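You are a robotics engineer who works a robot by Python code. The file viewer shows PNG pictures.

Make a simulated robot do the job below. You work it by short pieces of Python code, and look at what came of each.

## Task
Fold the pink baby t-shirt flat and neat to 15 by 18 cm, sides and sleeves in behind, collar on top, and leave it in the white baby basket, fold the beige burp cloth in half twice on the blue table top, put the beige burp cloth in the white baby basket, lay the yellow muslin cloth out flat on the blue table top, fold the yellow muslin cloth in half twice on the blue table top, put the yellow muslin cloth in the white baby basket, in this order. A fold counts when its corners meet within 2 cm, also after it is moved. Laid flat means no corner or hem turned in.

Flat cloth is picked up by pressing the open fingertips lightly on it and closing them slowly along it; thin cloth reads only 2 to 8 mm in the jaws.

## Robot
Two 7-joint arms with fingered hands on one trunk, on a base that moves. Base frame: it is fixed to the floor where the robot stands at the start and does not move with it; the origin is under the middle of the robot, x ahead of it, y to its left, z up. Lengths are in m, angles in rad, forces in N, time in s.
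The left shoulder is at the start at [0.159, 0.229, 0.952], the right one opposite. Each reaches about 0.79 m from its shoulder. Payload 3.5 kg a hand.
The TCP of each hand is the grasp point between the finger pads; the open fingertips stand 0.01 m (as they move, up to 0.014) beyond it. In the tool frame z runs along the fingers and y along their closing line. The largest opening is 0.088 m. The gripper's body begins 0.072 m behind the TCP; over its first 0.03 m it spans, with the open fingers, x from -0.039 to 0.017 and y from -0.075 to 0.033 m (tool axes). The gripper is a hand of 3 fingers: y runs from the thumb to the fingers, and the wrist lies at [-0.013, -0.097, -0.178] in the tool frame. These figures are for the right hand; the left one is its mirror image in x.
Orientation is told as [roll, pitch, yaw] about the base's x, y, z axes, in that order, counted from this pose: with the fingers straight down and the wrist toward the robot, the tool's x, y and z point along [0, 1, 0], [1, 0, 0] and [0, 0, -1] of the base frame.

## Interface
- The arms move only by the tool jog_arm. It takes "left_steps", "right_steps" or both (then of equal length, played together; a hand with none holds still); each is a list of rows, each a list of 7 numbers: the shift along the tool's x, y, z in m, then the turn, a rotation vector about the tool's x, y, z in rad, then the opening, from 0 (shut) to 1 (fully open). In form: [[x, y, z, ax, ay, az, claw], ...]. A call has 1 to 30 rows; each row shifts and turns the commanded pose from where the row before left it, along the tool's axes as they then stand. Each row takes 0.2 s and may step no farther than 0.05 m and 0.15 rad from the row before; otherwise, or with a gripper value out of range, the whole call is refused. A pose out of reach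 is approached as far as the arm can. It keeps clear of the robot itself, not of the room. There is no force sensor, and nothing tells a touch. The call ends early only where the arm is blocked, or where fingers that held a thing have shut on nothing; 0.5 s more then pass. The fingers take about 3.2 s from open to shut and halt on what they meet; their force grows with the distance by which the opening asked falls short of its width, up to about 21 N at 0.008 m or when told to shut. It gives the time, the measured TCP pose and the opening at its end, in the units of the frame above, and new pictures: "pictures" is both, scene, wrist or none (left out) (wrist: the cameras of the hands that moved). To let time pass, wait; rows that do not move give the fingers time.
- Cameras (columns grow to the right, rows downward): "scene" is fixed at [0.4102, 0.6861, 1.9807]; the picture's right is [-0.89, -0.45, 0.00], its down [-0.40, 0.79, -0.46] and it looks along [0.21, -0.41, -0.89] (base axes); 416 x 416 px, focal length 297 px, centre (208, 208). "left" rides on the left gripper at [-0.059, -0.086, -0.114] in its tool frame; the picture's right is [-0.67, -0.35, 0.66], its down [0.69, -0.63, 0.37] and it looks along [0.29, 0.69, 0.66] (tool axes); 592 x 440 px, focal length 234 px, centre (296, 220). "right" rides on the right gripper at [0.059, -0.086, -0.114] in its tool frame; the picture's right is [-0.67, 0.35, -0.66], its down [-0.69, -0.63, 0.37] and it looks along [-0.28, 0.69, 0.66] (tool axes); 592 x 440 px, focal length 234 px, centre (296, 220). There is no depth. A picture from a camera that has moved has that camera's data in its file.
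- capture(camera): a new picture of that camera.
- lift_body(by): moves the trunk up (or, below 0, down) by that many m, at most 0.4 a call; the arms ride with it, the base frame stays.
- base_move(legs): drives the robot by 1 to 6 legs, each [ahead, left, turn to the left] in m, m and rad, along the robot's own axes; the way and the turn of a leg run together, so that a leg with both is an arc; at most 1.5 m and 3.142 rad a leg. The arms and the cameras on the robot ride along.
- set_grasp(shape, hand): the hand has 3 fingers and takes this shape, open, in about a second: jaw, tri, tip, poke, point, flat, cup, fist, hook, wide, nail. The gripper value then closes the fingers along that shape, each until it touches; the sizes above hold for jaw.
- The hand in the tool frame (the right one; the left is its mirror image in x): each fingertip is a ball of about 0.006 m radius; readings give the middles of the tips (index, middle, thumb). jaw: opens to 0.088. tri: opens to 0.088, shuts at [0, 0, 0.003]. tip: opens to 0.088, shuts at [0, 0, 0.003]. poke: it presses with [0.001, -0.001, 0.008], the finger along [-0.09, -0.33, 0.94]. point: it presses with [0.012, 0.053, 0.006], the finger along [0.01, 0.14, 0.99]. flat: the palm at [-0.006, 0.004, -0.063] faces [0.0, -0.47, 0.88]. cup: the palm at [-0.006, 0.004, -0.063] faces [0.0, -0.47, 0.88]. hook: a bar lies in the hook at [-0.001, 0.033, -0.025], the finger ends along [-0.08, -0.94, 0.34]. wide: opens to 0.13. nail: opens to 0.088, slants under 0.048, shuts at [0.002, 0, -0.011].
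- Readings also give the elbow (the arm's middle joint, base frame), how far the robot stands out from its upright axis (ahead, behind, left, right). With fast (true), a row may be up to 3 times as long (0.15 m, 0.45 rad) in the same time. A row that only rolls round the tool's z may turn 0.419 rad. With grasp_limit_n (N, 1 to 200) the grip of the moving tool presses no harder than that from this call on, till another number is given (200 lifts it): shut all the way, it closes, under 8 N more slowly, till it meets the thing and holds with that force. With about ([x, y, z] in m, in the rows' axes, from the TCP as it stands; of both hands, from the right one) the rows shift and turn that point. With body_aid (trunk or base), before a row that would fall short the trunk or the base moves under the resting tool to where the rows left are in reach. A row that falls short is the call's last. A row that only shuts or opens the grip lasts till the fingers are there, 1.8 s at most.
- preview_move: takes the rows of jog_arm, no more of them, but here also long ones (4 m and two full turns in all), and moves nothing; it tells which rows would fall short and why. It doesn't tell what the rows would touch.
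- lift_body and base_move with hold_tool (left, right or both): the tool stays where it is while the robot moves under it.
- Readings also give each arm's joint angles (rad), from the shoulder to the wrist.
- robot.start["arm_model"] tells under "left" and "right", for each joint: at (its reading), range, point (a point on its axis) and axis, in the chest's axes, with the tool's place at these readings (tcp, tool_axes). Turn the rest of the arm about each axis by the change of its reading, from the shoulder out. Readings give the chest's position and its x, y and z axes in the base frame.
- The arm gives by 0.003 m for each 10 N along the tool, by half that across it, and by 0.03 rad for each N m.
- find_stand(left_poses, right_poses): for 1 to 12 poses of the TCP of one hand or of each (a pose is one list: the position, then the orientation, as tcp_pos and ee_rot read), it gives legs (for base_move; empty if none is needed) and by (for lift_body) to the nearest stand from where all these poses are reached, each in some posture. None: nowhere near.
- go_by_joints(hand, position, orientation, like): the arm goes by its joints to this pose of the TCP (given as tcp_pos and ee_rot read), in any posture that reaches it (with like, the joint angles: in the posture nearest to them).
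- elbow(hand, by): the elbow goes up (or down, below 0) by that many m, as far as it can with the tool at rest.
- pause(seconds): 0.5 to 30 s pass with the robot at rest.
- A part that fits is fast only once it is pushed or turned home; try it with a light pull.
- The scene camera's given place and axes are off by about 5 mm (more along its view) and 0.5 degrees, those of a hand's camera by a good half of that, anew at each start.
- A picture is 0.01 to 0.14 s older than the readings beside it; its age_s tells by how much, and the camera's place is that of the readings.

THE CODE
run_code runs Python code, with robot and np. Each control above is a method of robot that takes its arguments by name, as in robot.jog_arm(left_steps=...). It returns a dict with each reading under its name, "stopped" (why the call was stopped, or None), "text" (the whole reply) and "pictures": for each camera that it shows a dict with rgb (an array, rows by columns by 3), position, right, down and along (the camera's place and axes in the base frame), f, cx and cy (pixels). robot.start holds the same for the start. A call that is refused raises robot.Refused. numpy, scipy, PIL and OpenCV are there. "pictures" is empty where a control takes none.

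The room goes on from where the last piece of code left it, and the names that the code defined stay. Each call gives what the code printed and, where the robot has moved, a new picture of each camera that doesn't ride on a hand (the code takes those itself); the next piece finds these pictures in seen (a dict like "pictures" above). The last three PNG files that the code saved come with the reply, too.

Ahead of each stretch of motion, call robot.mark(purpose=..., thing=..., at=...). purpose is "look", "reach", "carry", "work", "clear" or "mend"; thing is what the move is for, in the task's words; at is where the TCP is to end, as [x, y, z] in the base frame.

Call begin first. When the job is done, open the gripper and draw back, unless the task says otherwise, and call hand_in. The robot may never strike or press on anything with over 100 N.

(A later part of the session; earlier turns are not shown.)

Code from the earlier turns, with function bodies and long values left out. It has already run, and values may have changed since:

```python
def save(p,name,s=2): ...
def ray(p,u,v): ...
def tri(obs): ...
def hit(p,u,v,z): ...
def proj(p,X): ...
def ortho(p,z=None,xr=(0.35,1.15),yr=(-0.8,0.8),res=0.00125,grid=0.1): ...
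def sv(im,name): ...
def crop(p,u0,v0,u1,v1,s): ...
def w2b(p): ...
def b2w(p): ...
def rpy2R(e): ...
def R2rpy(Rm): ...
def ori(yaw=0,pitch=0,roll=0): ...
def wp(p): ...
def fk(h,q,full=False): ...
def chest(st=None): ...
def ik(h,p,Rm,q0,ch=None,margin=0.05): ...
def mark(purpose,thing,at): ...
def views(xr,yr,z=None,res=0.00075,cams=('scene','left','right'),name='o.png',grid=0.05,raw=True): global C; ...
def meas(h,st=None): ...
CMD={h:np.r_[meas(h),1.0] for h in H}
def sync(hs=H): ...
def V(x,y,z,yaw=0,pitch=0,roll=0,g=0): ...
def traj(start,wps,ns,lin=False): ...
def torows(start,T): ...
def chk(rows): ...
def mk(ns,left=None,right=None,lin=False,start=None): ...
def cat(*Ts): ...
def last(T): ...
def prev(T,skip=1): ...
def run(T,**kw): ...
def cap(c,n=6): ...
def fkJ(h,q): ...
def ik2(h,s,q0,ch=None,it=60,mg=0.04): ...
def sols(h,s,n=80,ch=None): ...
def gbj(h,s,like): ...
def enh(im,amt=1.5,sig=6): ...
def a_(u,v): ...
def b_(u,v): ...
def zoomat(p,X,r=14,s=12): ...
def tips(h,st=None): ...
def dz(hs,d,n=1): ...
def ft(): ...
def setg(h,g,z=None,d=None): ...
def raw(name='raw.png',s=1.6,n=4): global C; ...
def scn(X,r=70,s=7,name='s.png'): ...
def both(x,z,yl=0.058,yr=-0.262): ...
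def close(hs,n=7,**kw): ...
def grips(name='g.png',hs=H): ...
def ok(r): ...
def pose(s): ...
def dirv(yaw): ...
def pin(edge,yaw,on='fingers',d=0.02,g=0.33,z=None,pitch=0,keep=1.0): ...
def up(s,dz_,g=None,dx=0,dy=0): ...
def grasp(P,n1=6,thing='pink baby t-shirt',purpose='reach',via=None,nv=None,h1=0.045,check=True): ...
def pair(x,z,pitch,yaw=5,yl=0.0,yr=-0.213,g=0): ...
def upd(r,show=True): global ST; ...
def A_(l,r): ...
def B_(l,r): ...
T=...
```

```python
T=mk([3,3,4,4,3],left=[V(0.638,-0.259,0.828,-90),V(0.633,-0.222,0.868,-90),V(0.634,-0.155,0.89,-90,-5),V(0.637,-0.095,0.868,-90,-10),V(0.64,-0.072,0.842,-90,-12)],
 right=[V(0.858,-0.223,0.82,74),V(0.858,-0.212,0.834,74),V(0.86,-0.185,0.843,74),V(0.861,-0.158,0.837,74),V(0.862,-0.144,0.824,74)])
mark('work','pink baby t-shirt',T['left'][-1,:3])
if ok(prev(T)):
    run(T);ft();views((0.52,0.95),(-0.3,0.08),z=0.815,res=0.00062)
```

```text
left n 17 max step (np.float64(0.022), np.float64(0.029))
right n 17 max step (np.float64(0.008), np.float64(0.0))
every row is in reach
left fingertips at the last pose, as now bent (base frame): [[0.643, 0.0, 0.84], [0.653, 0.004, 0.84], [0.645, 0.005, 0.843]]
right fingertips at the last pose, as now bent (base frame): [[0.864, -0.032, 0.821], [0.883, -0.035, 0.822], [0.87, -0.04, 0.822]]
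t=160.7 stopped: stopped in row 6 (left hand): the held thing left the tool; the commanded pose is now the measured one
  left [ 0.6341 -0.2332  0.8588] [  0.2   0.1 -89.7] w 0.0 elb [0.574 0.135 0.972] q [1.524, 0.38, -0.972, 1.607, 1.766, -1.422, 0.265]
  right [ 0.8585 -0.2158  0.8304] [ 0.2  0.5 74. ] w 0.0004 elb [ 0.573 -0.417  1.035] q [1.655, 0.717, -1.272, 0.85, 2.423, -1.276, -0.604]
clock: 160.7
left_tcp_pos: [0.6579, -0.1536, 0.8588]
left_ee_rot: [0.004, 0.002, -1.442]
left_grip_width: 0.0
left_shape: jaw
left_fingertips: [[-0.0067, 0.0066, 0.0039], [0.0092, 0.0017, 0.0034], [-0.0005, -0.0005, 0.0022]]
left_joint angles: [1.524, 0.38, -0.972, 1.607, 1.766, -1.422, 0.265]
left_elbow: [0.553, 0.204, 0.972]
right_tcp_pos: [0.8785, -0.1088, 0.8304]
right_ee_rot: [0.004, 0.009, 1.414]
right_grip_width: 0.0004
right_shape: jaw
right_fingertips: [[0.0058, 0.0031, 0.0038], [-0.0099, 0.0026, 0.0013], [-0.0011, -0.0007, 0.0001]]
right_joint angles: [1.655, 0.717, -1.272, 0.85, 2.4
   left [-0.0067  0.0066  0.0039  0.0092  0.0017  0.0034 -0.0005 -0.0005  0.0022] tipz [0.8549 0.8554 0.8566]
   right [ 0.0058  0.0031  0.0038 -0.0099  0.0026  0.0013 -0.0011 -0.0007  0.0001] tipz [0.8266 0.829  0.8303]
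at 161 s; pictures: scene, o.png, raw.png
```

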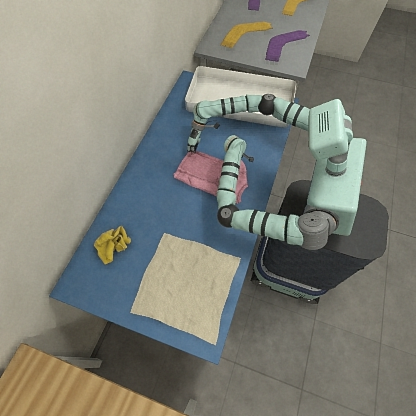

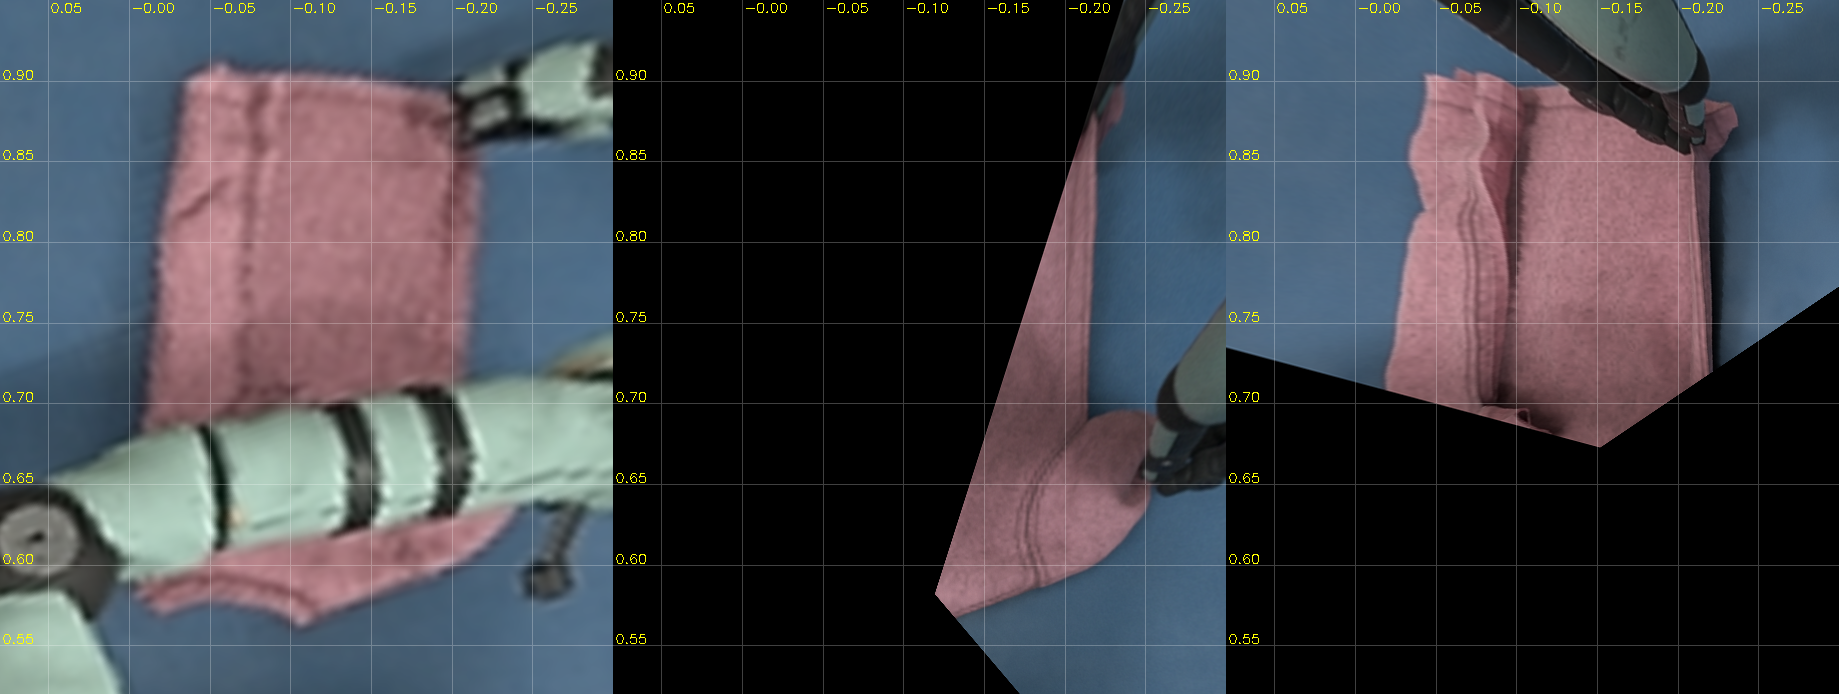

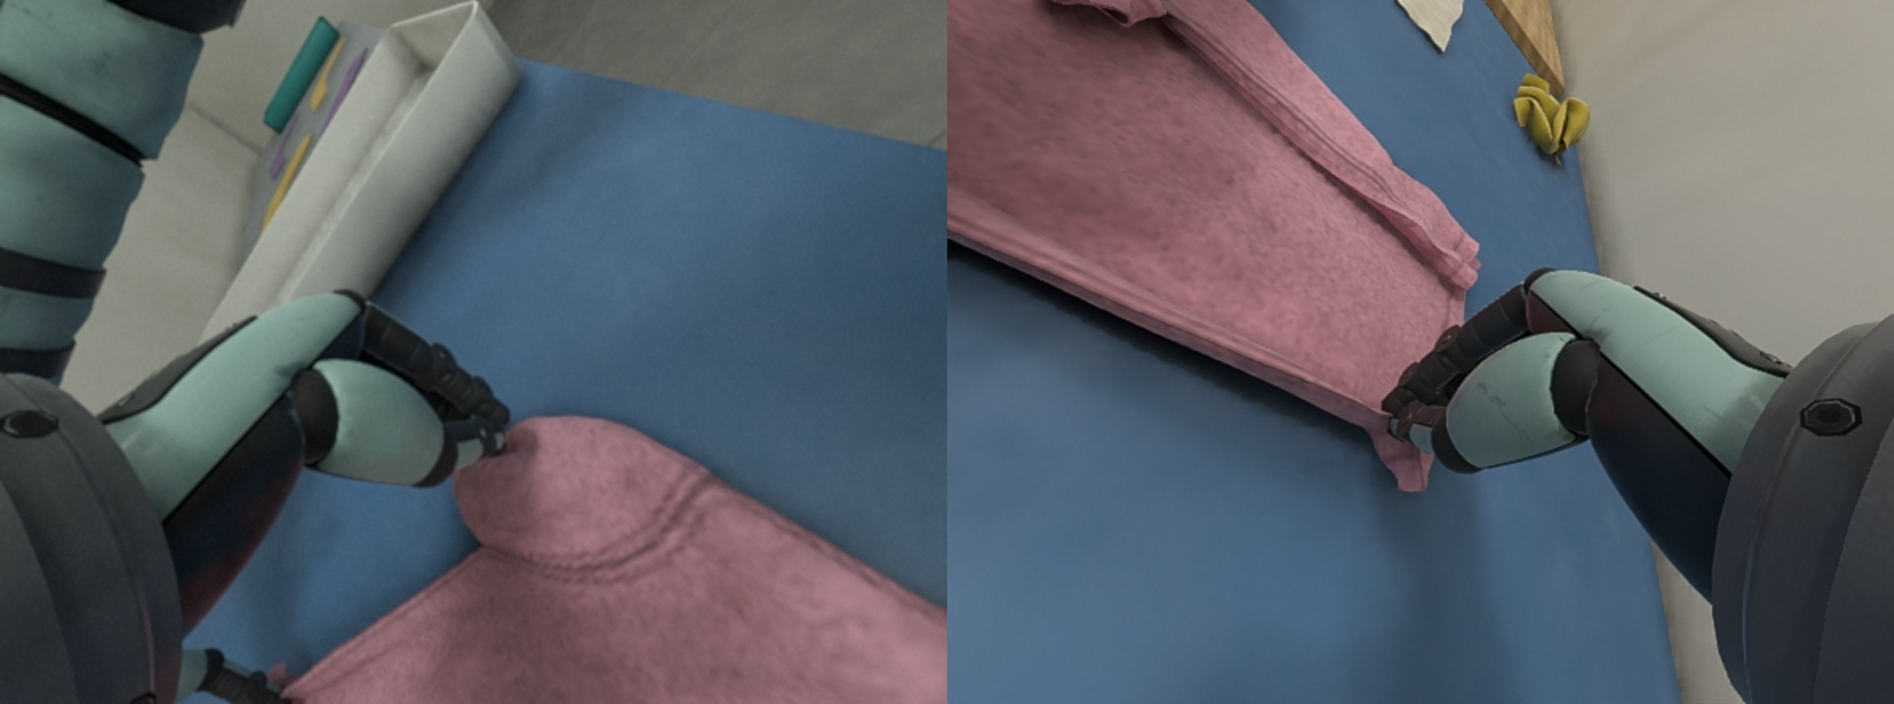

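```python
CMD['left'][6]=0;CMD['right'][6]=0
a,b=pin((0.646,-0.252),-97,on='thumb',d=0.023,g=0.36,z=0.8095,keep=0.2)
T=mk([7,3,3],left=[up(a,0.04,dy=-0.014),up(a,0.012,dy=-0.012),a])
mark('mend','pink baby t-shirt',b[:3])
if ok(prev(T)):
    run(T);g0=crop(cap('left',4),200,150,400,350,4)
    run(mk([8,1],left=[b,b],lin=True));ft()
    sv(np.hstack([g0,crop(cap('left',4),200,150,400,350,4)]),'g.png')
```

```text
left n 13 max step (np.float64(0.012), np.float64(0.027))
every row is in reach
left fingertips at the last pose, as now bent (base frame): [[0.667, -0.176, 0.805], [0.681, -0.172, 0.806], [0.672, -0.169, 0.808]]
t=164.5 stopped: None
  left [ 0.646  -0.2517  0.8107] [  0.1   0.1 -97.1] w 0.0328 elb [0.565 0.109 0.946] q [1.464, 0.271, -0.977, 1.407, 1.78, -1.393, -0.024]
  right [ 0.8583 -0.2165  0.8301] [ 0.3  0.4 74. ] w 0.0 elb [ 0.573 -0.417  1.035] q [1.655, 0.716, -1.272, 0.848, 2.424, -1.276, -0.604]
   err left [-0.1 -0.8  1.2 -0.1  0.1  0.1]
t=168.0 stopped: None
  left [ 0.6465 -0.2488  0.8093] [  0.1   0.  -96.9] w 0.0076 elb [0.564 0.112 0.945] q [1.457, 0.279, -0.977, 1.415, 1.78, -1.393, -0.024]
  right [ 0.8585 -0.2163  0.8301] [ 0.3  0.4 74. ] w 0.0 elb [ 0.573 -0.417  1.035] q [1.655, 0.717, -1.272, 0.85, 2.423, -1.276, -0.604]
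   err left [ 0.  -1.1 -0.2  0.1  0.   0.1]
   left [-0.0064  0.0093  0.0015  0.009   0.0059  0.0012 -0.0014 -0.0028  0.0005] tipz [0.8078 0.8081 0.8088]
   right [ 0.0046  0.0041  0.0026 -0.0099  0.0026  0.0013 -0.0011 -0.0007  0.0001] tipz [0.8275 0.8287 0.83  ]
at 169 s; pictures: scene, g.png
```

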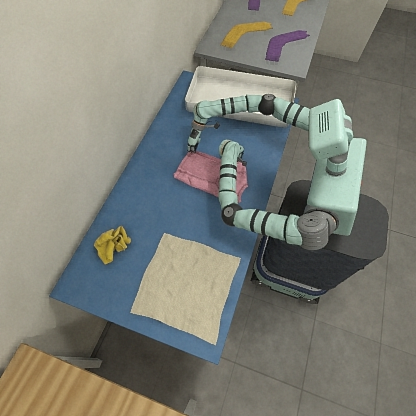

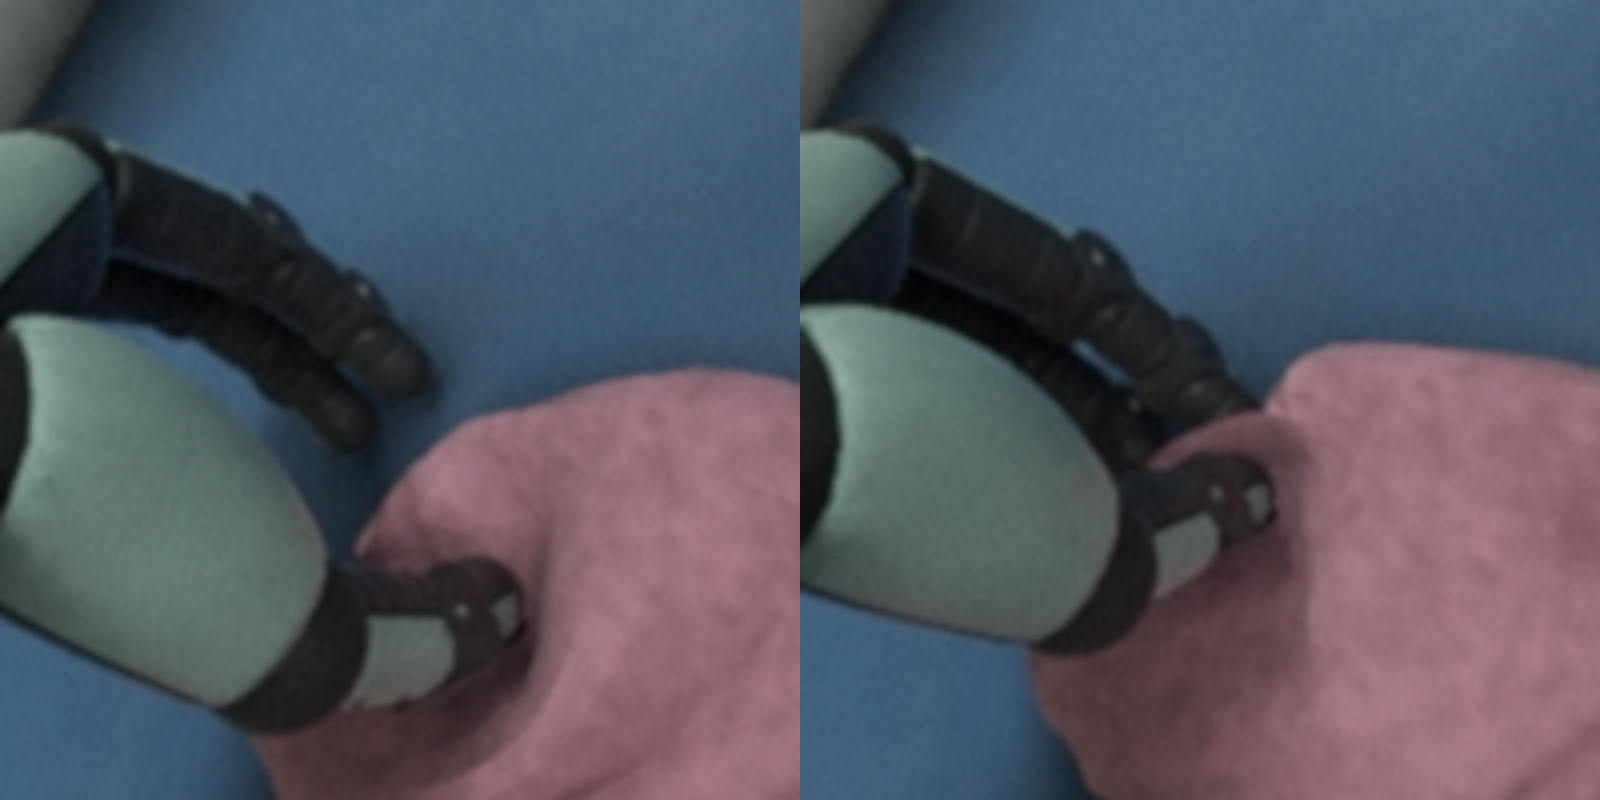

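```python
T=mk([3,3,4,4,3],left=[V(0.638,-0.25,0.83,-97),V(0.633,-0.218,0.866,-95),V(0.634,-0.155,0.886,-90,-5),V(0.637,-0.098,0.866,-85,-10),V(0.64,-0.076,0.842,-82,-12)],
 right=[V(0.858,-0.215,0.831,74),V(0.858,-0.208,0.836,74),V(0.86,-0.185,0.843,74),V(0.861,-0.158,0.837,74),V(0.862,-0.144,0.824,74)])
mark('work','pink baby t-shirt',T['left'][-1,:3])
if ok(prev(T)):
    run(T);ft();views((0.52,0.95),(-0.3,0.08),z=0.815,res=0.00062)
```

```text
left n 17 max step (np.float64(0.019), np.float64(0.037))
right n 17 max step (np.float64(0.008), np.float64(0.005))
every row is in reach
left fingertips at the last pose, as now bent (base frame): [[0.641, -0.006, 0.84], [0.655, 0.001, 0.842], [0.643, 0.006, 0.841]]
right fingertips at the last pose, as now bent (base frame): [[0.868, -0.033, 0.821], [0.882, -0.036, 0.823], [0.874, -0.039, 0.824]]
t=173.3 stopped: None
  left [ 0.6398 -0.0749  0.8419] [  0.  -11.9 -81.8] w 0.0017 elb [0.5   0.3   0.918] q [1.079, 0.834, -0.702, 2.014, 1.775, -1.251, 0.075]
  right [ 0.8612 -0.144   0.8241] [ 0.   0.2 74. ] w 0.0 elb [ 0.583 -0.363  1.029] q [1.691, 0.541, -1.272, 0.738, 2.356, -1.227, -0.559]
   err left [-0.2  1.1 -0.1  0.2  0.1  0. ]
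   err right [-0.8  0.   0.1 -0.   0.2  0. ]
   left [-0.005   0.0058  0.0024  0.0094  0.0051  0.0021  0.0037  0.0004 -0.0004] tipz [0.8407 0.8409 0.8424]
   right [ 0.0046  0.0041  0.0026 -0.0099  0.0026  0.0013 -0.0011 -0.0007  0.0001] tipz [0.8215 0.8228 0.824 ]
at 174 s; pictures: scene, o.png, raw.png
```

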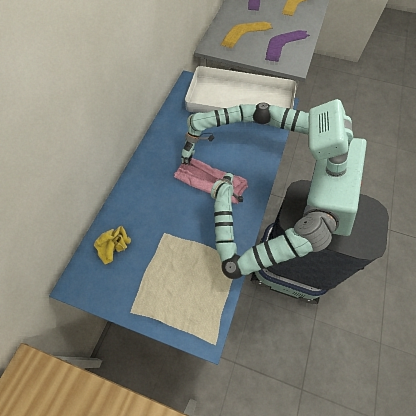

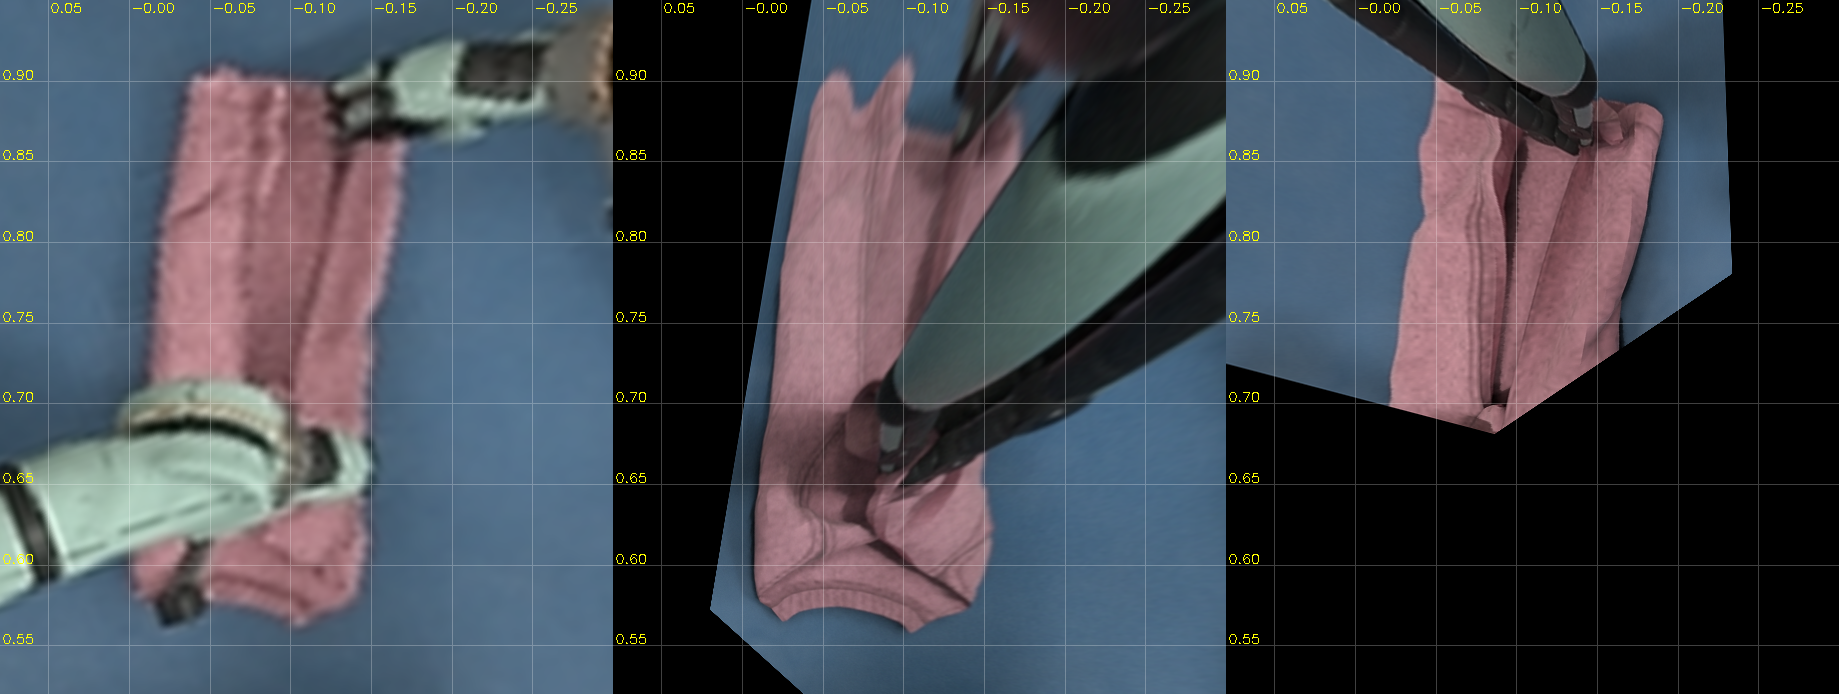

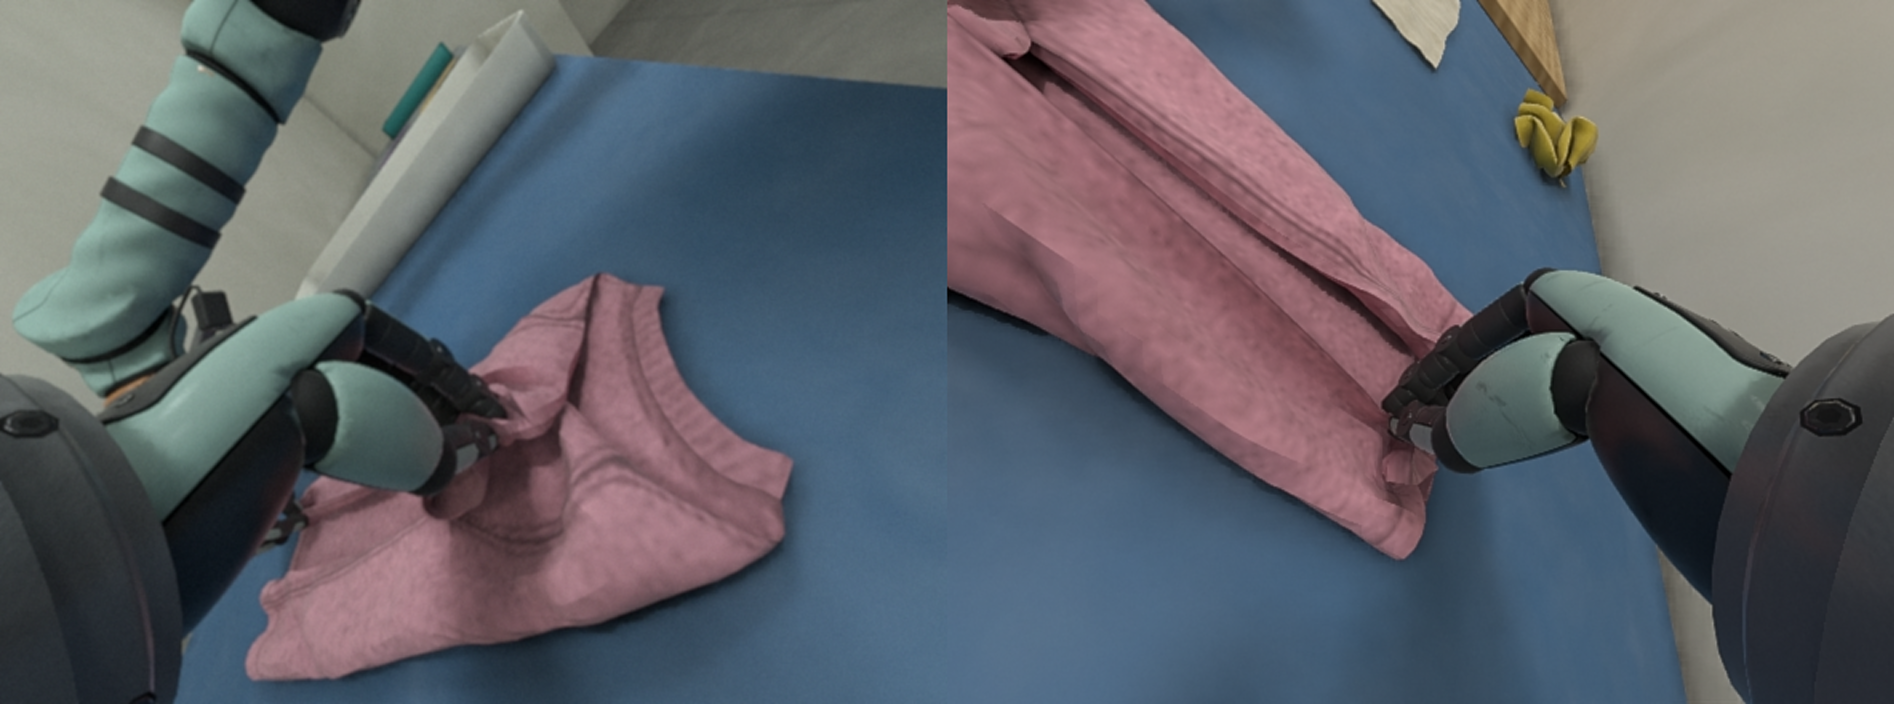

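```python
T=mk([2,4,3,7],left=[V(0.64,-0.075,0.832,-82,-10,0,0),V(0.64,-0.067,0.832,-82,-8,0,0.26),V(0.643,-0.055,0.88,-78,0,0,0.33),V(0.78,0.03,0.96,-45,0,0,0.35)],
 right=[V(0.862,-0.146,0.821,74,0,0,0),V(0.862,-0.138,0.821,74,0,0,0.24),V(0.858,-0.134,0.865,72,0,0,0.33),V(0.78,-0.23,0.96,40,0,0,0.35)])
mark('reach','pink baby t-shirt',T['right'][-1,:3])
if ok(prev(T)):
    run(T);views((0.52,0.95),(-0.28,0.08),z=0.815,res=0.0006)
```

```text
left n 16 max step (np.float64(0.036), np.float64(0.114))
right n 16 max step (np.float64(0.031), np.float64(0.114))
every row is in reach
left fingertips at the last pose, as now bent (base frame): [[0.771, 0.118, 0.957], [0.781, 0.13, 0.957], [0.772, 0.128, 0.96]]
right fingertips at the last pose, as now bent (base frame): [[0.801, -0.127, 0.957], [0.811, -0.137, 0.959], [0.802, -0.134, 0.96]]
t=177.9 stopped: None
  left [0.78   0.0302 0.9595] [  0.   0. -45.] w 0.0313 elb [0.532 0.307 1.045] q [1.522, 1.019, -0.794, 1.641, 1.89, -1.513, 0.585]
  right [ 0.7796 -0.2301  0.9596] [-0.2 -0.1 40.2] w 0.03 elb [ 0.508 -0.508  1.159] q [2.042, 1.185, -1.585, 1.691, 1.997, -0.983, 0.529]
   err left [ 0.   0.2 -0.5 -0.   0.   0. ]
   err right [-0.4 -0.1 -0.4  0.2 -0.1 -0.2]
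at 178 s; pictures: scene, o.png, raw.png
```

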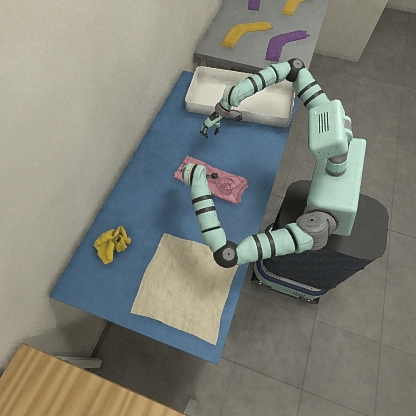

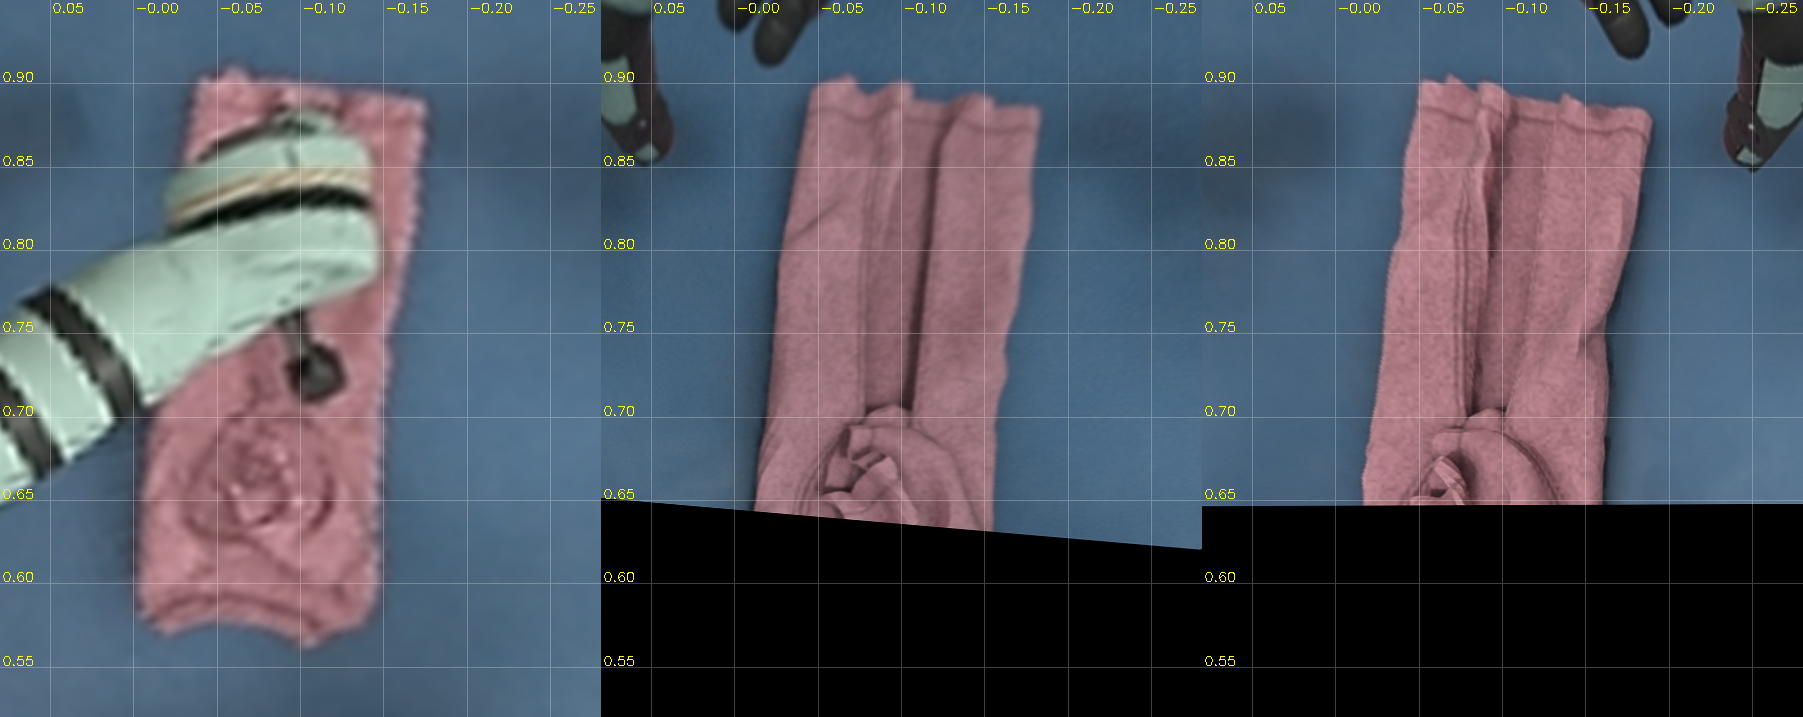

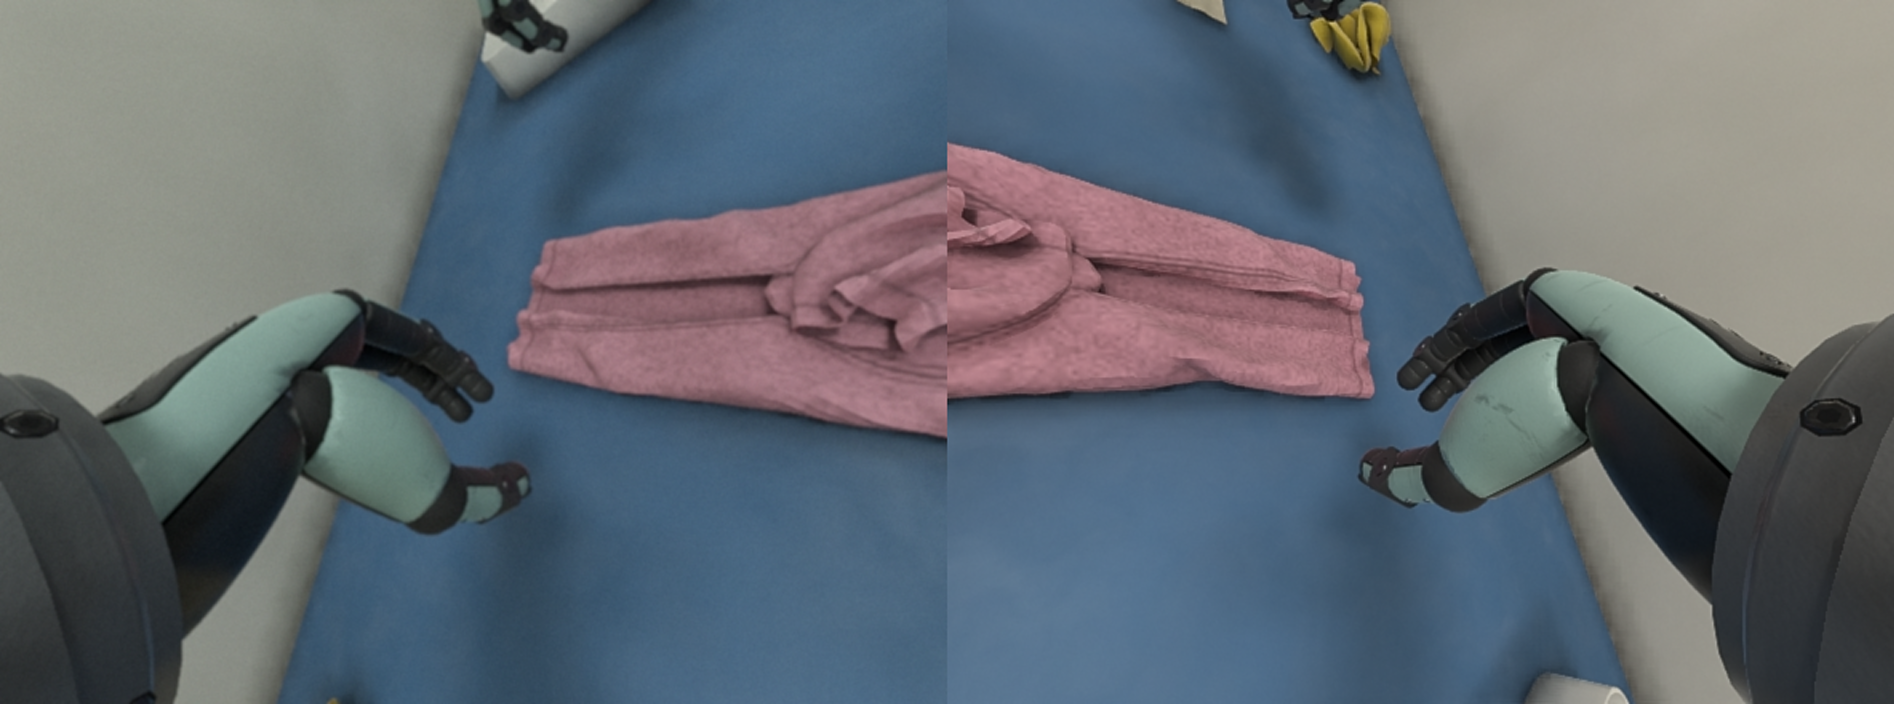

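```python
T=mk([5],right=[V(0.68,-0.15,0.93,45,0,0,0.33)])
mark('reach','pink baby t-shirt',[0.675,-0.08,0.84])
if ok(prev(T)):
    run(T)
    Cl,Cr=cap('left',12),cap('right',8)
    u,v=proj(Cr,[0.65,-0.08,0.83]).astype(int);ur,vr=u-80,v-70;print(ur,vr)
    sv(np.hstack([enh(crop(Cl,452,110,592,250,6),2,8),enh(crop(Cr,ur,vr,ur+160,vr+140,6),1.0,8)]),'a.png')
    sv(np.hstack([enh(ortho(p,z=0.835,xr=(0.56,0.73),yr=(-0.17,0.01),res=0.00022,grid=0.02),1.0,12) for p in (Cl,Cr)]),'o.png')
```

```text
right n 5 max step (np.float64(0.039), np.float64(0.026))
every row is in reach
right fingertips at the last pose, as now bent (base frame): [[0.702, -0.046, 0.927], [0.713, -0.055, 0.927], [0.68, -0.082, 0.928]]
t=179.4 stopped: None
  left [0.7802 0.0303 0.9594] [  0.   0. -45.] w 0.0313 elb [0.531 0.306 1.045] q [1.52, 1.018, -0.794, 1.639, 1.888, -1.511, 0.581]
  right [ 0.6794 -0.15    0.9299] [ 0.1  0.  45. ] w 0.03 elb [ 0.515 -0.49   1.174] q [2.119, 1.124, -1.649, 2.063, 1.684, -0.916, 0.988]
   err right [-0.6 -0.  -0.1  0.   0.   0.1]
99 148
at 179 s; pictures: scene, a.png, o.png
```

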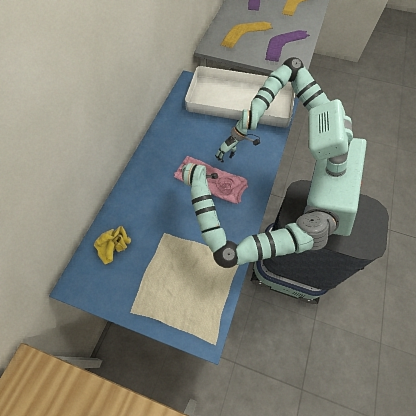

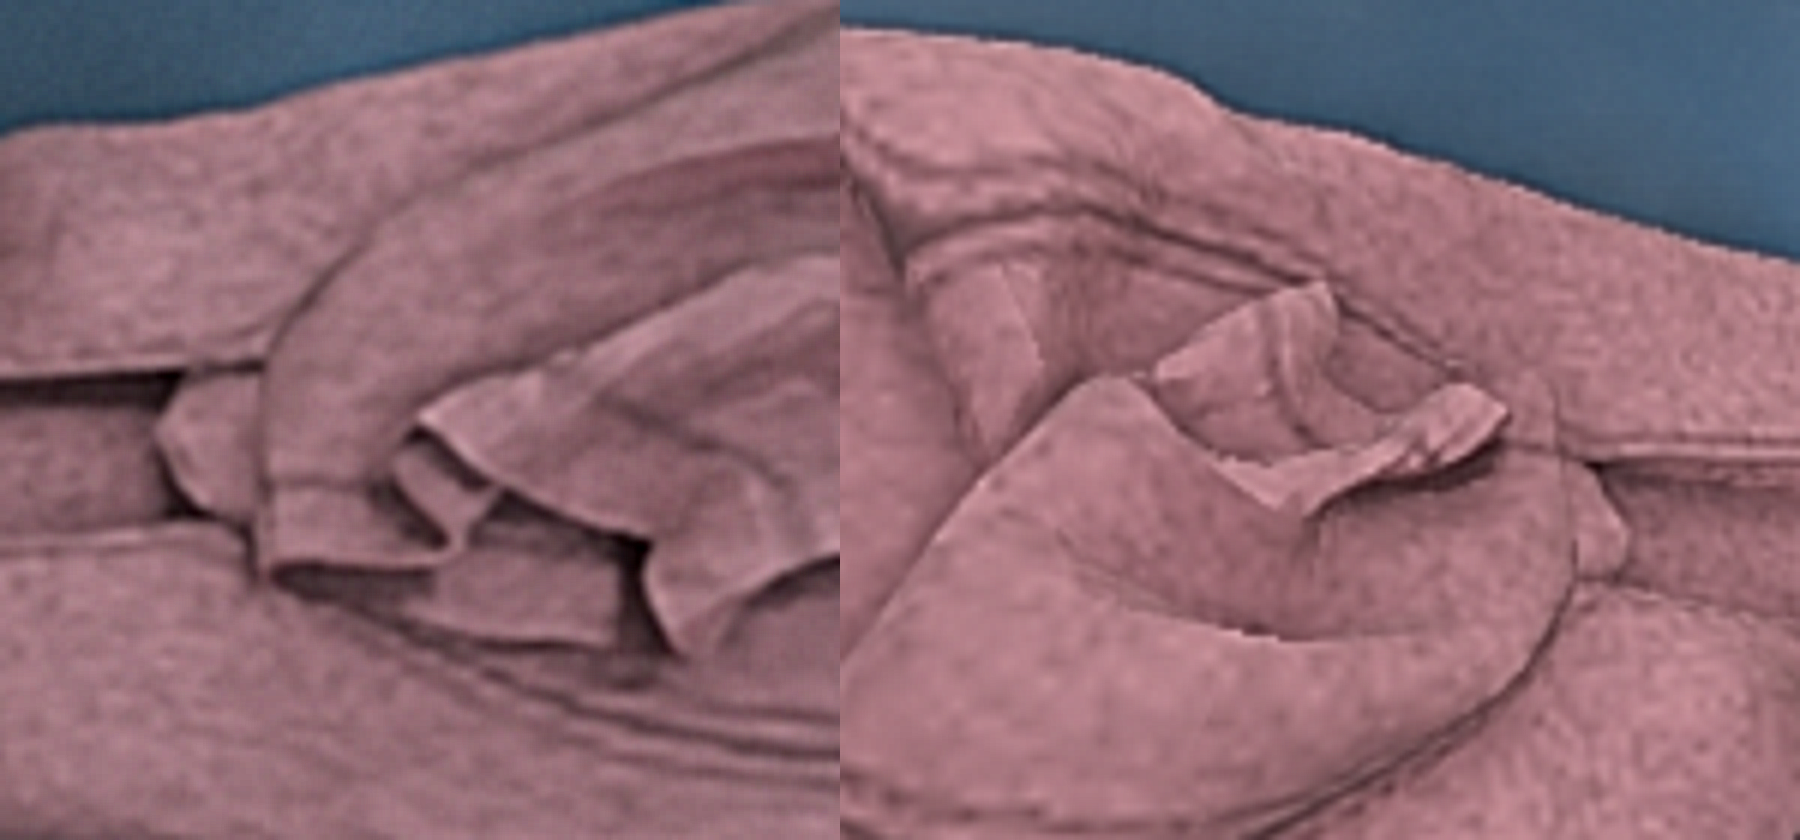

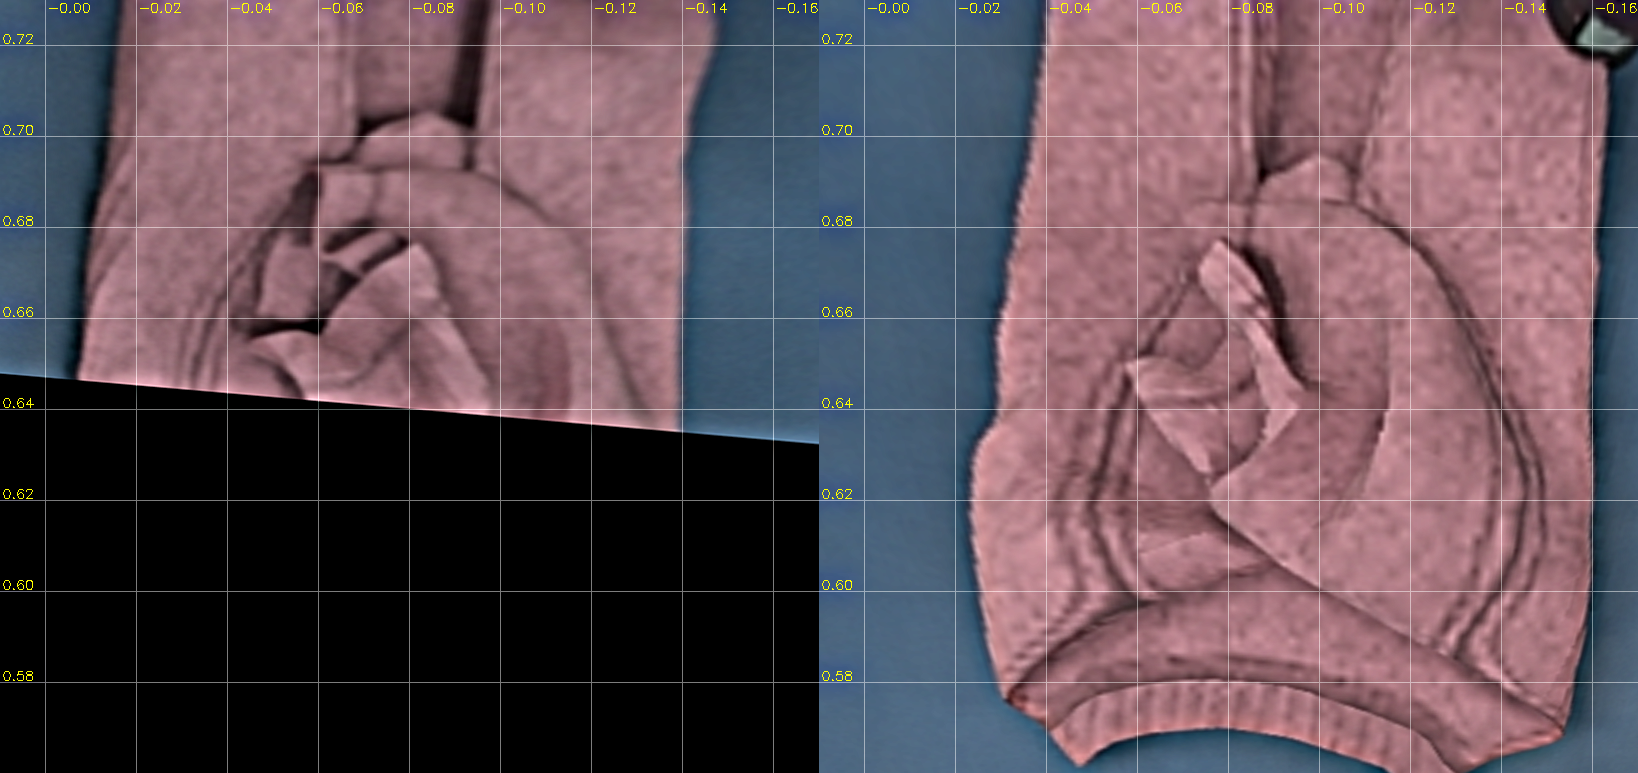

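```python
sync()
P={'left':pin((0.898,-0.070),-42,on='thumb',d=0.024,g=0.42,z=0.8098,keep=0.3),'right':pin((0.886,-0.163),28,on='thumb',d=0.024,g=0.42,z=0.8098,keep=0.3)}
grasp(P,n1=8,h1=0.05)
```

```text
left n 23 max step (np.float64(0.033), np.float64(0.01))
right n 23 max step (np.float64(0.04), np.float64(0.055))
every row is in reach
left fingertips at the last pose, as now bent (base frame): [[0.91, 0.027, 0.807], [0.918, 0.039, 0.807], [0.878, 0.055, 0.808]]
right fingertips at the last pose, as now bent (base frame): [[0.91, -0.041, 0.808], [0.918, -0.052, 0.808], [0.879, -0.069, 0.808]]
t=182.5 stopped: None
  left [ 0.8988 -0.0703  0.8109] [  0.    0.  -42.1] w 0.0365 elb [0.578 0.14  0.988] q [1.559, 0.408, -0.876, 0.756, 1.557, -1.159, 0.138]
  right [ 0.887  -0.1635  0.8123] [-0.2  0.  28. ] w 0.0363 elb [ 0.581 -0.388  1.065] q [1.808, 0.656, -1.632, 1.063, 1.745, -0.796, 0.618]
   err left [ 0.4 -0.   1.1 -0.1  0.   0. ]
   err right [ 0.6 -0.7  2.5 -0.   0.  -0.2]
t=187.4 stopped: None
  left [ 0.894  -0.0671  0.8101] [  0.    0.  -42.1] w 0.0017 elb [0.577 0.15  0.985] q [1.538, 0.438, -0.881, 0.822, 1.546, -1.168, 0.178]
  right [ 0.8826 -0.1659  0.8113] [-0.2 -0.1 28. ] w 0.0076 elb [ 0.58  -0.394  1.067] q [1.81, 0.679, -1.641, 1.107, 1.721, -0.785, 0.649]
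   err left [-0.2 -0.5  0.3 -0.1  0.   0. ]
   err right [ 1.1 -0.5  1.5 -0.  -0.1 -0.2]
   left [-0.0078  0.004   0.0017  0.0107  0.0053  0.0016  0.0016  0.0008 -0.0009] tipz [0.8084 0.8085 0.811 ]
   right [ 0.0016  0.0084  0.0019 -0.0091  0.0072  0.0021  0.0005 -0.0037  0.0001] tipz [0.8094 0.8093 0.8112]
at 191 s; pictures: scene, g.png
```

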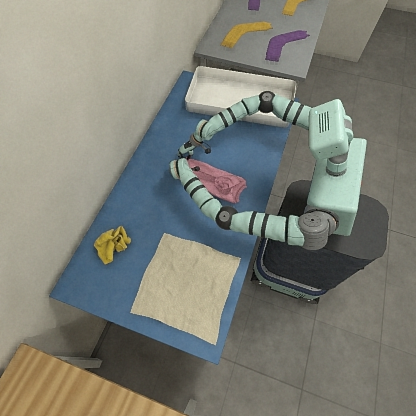

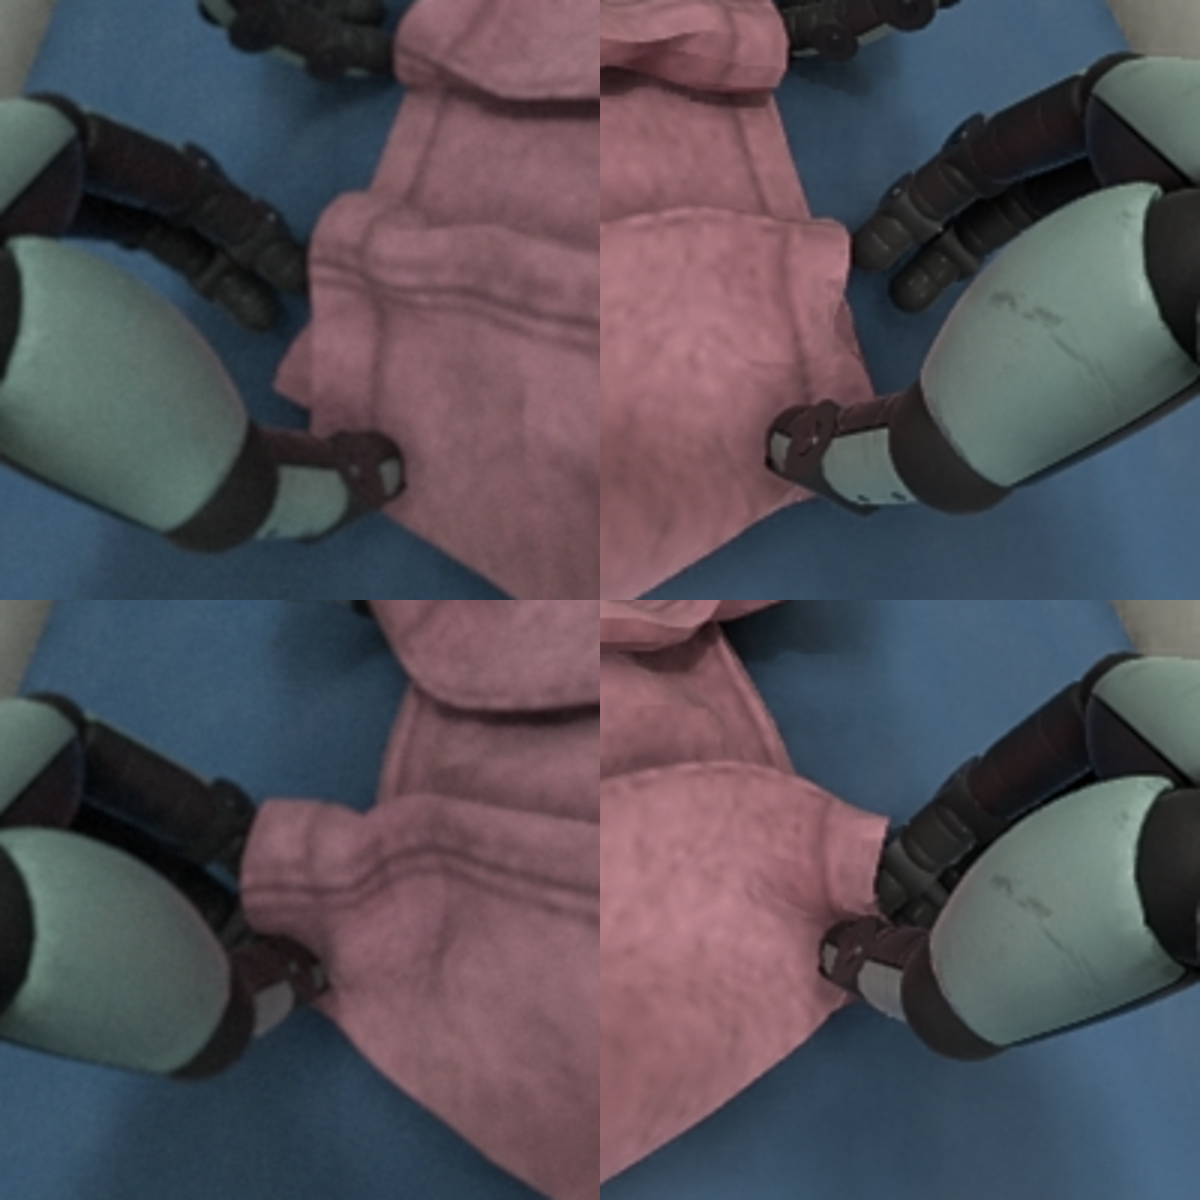

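```python
ax=np.array([-0.992,0.127]);L0_,R0_=CMD['left'].copy(),CMD['right'].copy()
def at(s0,u,z,pitch):
    s=s0.copy();s[:2]+=ax*u;s[2]=z;s[4]=pitch;return s
seq=[(0.02,0.848,0),(0.07,0.897,-3),(0.15,0.925,-8),(0.22,0.898,-13),(0.268,0.855,-16)]
T=mk([3,4,5,5,4],left=[at(L0_,*q) for q in seq],right=[at(R0_,*q) for q in seq])
mark('work','pink baby t-shirt',at(R0_,0.282,0.838,0)[:3])
if ok(prev(T)):
    run(T);ft();views((0.52,0.85),(-0.25,0.08),z=0.82,res=0.00055)
```

```text
left n 21 max step (np.float64(0.021), np.float64(0.018))
right n 21 max step (np.float64(0.021), np.float64(0.018))
every row is in reach
left fingertips at the last pose, as now bent (base frame): [[0.628, 0.035, 0.854], [0.638, 0.05, 0.855], [0.63, 0.046, 0.857]]
right fingertips at the last pose, as now bent (base frame): [[0.634, -0.05, 0.855], [0.639, -0.058, 0.855], [0.624, -0.057, 0.854]]
t=197.0 stopped: None
  left [ 0.6279 -0.033   0.8548] [  0.1 -15.7 -41.8] w 0.0008 elb [0.473 0.348 0.948] q [1.049, 1.045, -0.812, 2.421, 1.047, -1.316, 1.199]
  right [ 0.6156 -0.1313  0.8551] [ -0.3 -16.   28. ] w 0.0073 elb [ 0.549 -0.467  1.115] q [1.909, 0.972, -1.728, 2.468, 0.846, -1.447, 2.217]
   err left [-0.5 -0.4 -0.2  0.2  0.3  0.1]
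   err right [-0.   0.1  0.1 -0.   0.  -0.3]
   left [-0.0075  0.0043  0.0035  0.0085  0.0054  0.0027  0.0034  0.0002 -0.0016] tipz [0.8526 0.8537 0.8564]
   right [ 0.0016  0.0084  0.0019 -0.0091  0.0072  0.0021 -0.0008 -0.0027  0.0002] tipz [0.8556 0.8551 0.8542]
at 197 s; pictures: scene, o.png, raw.png
```

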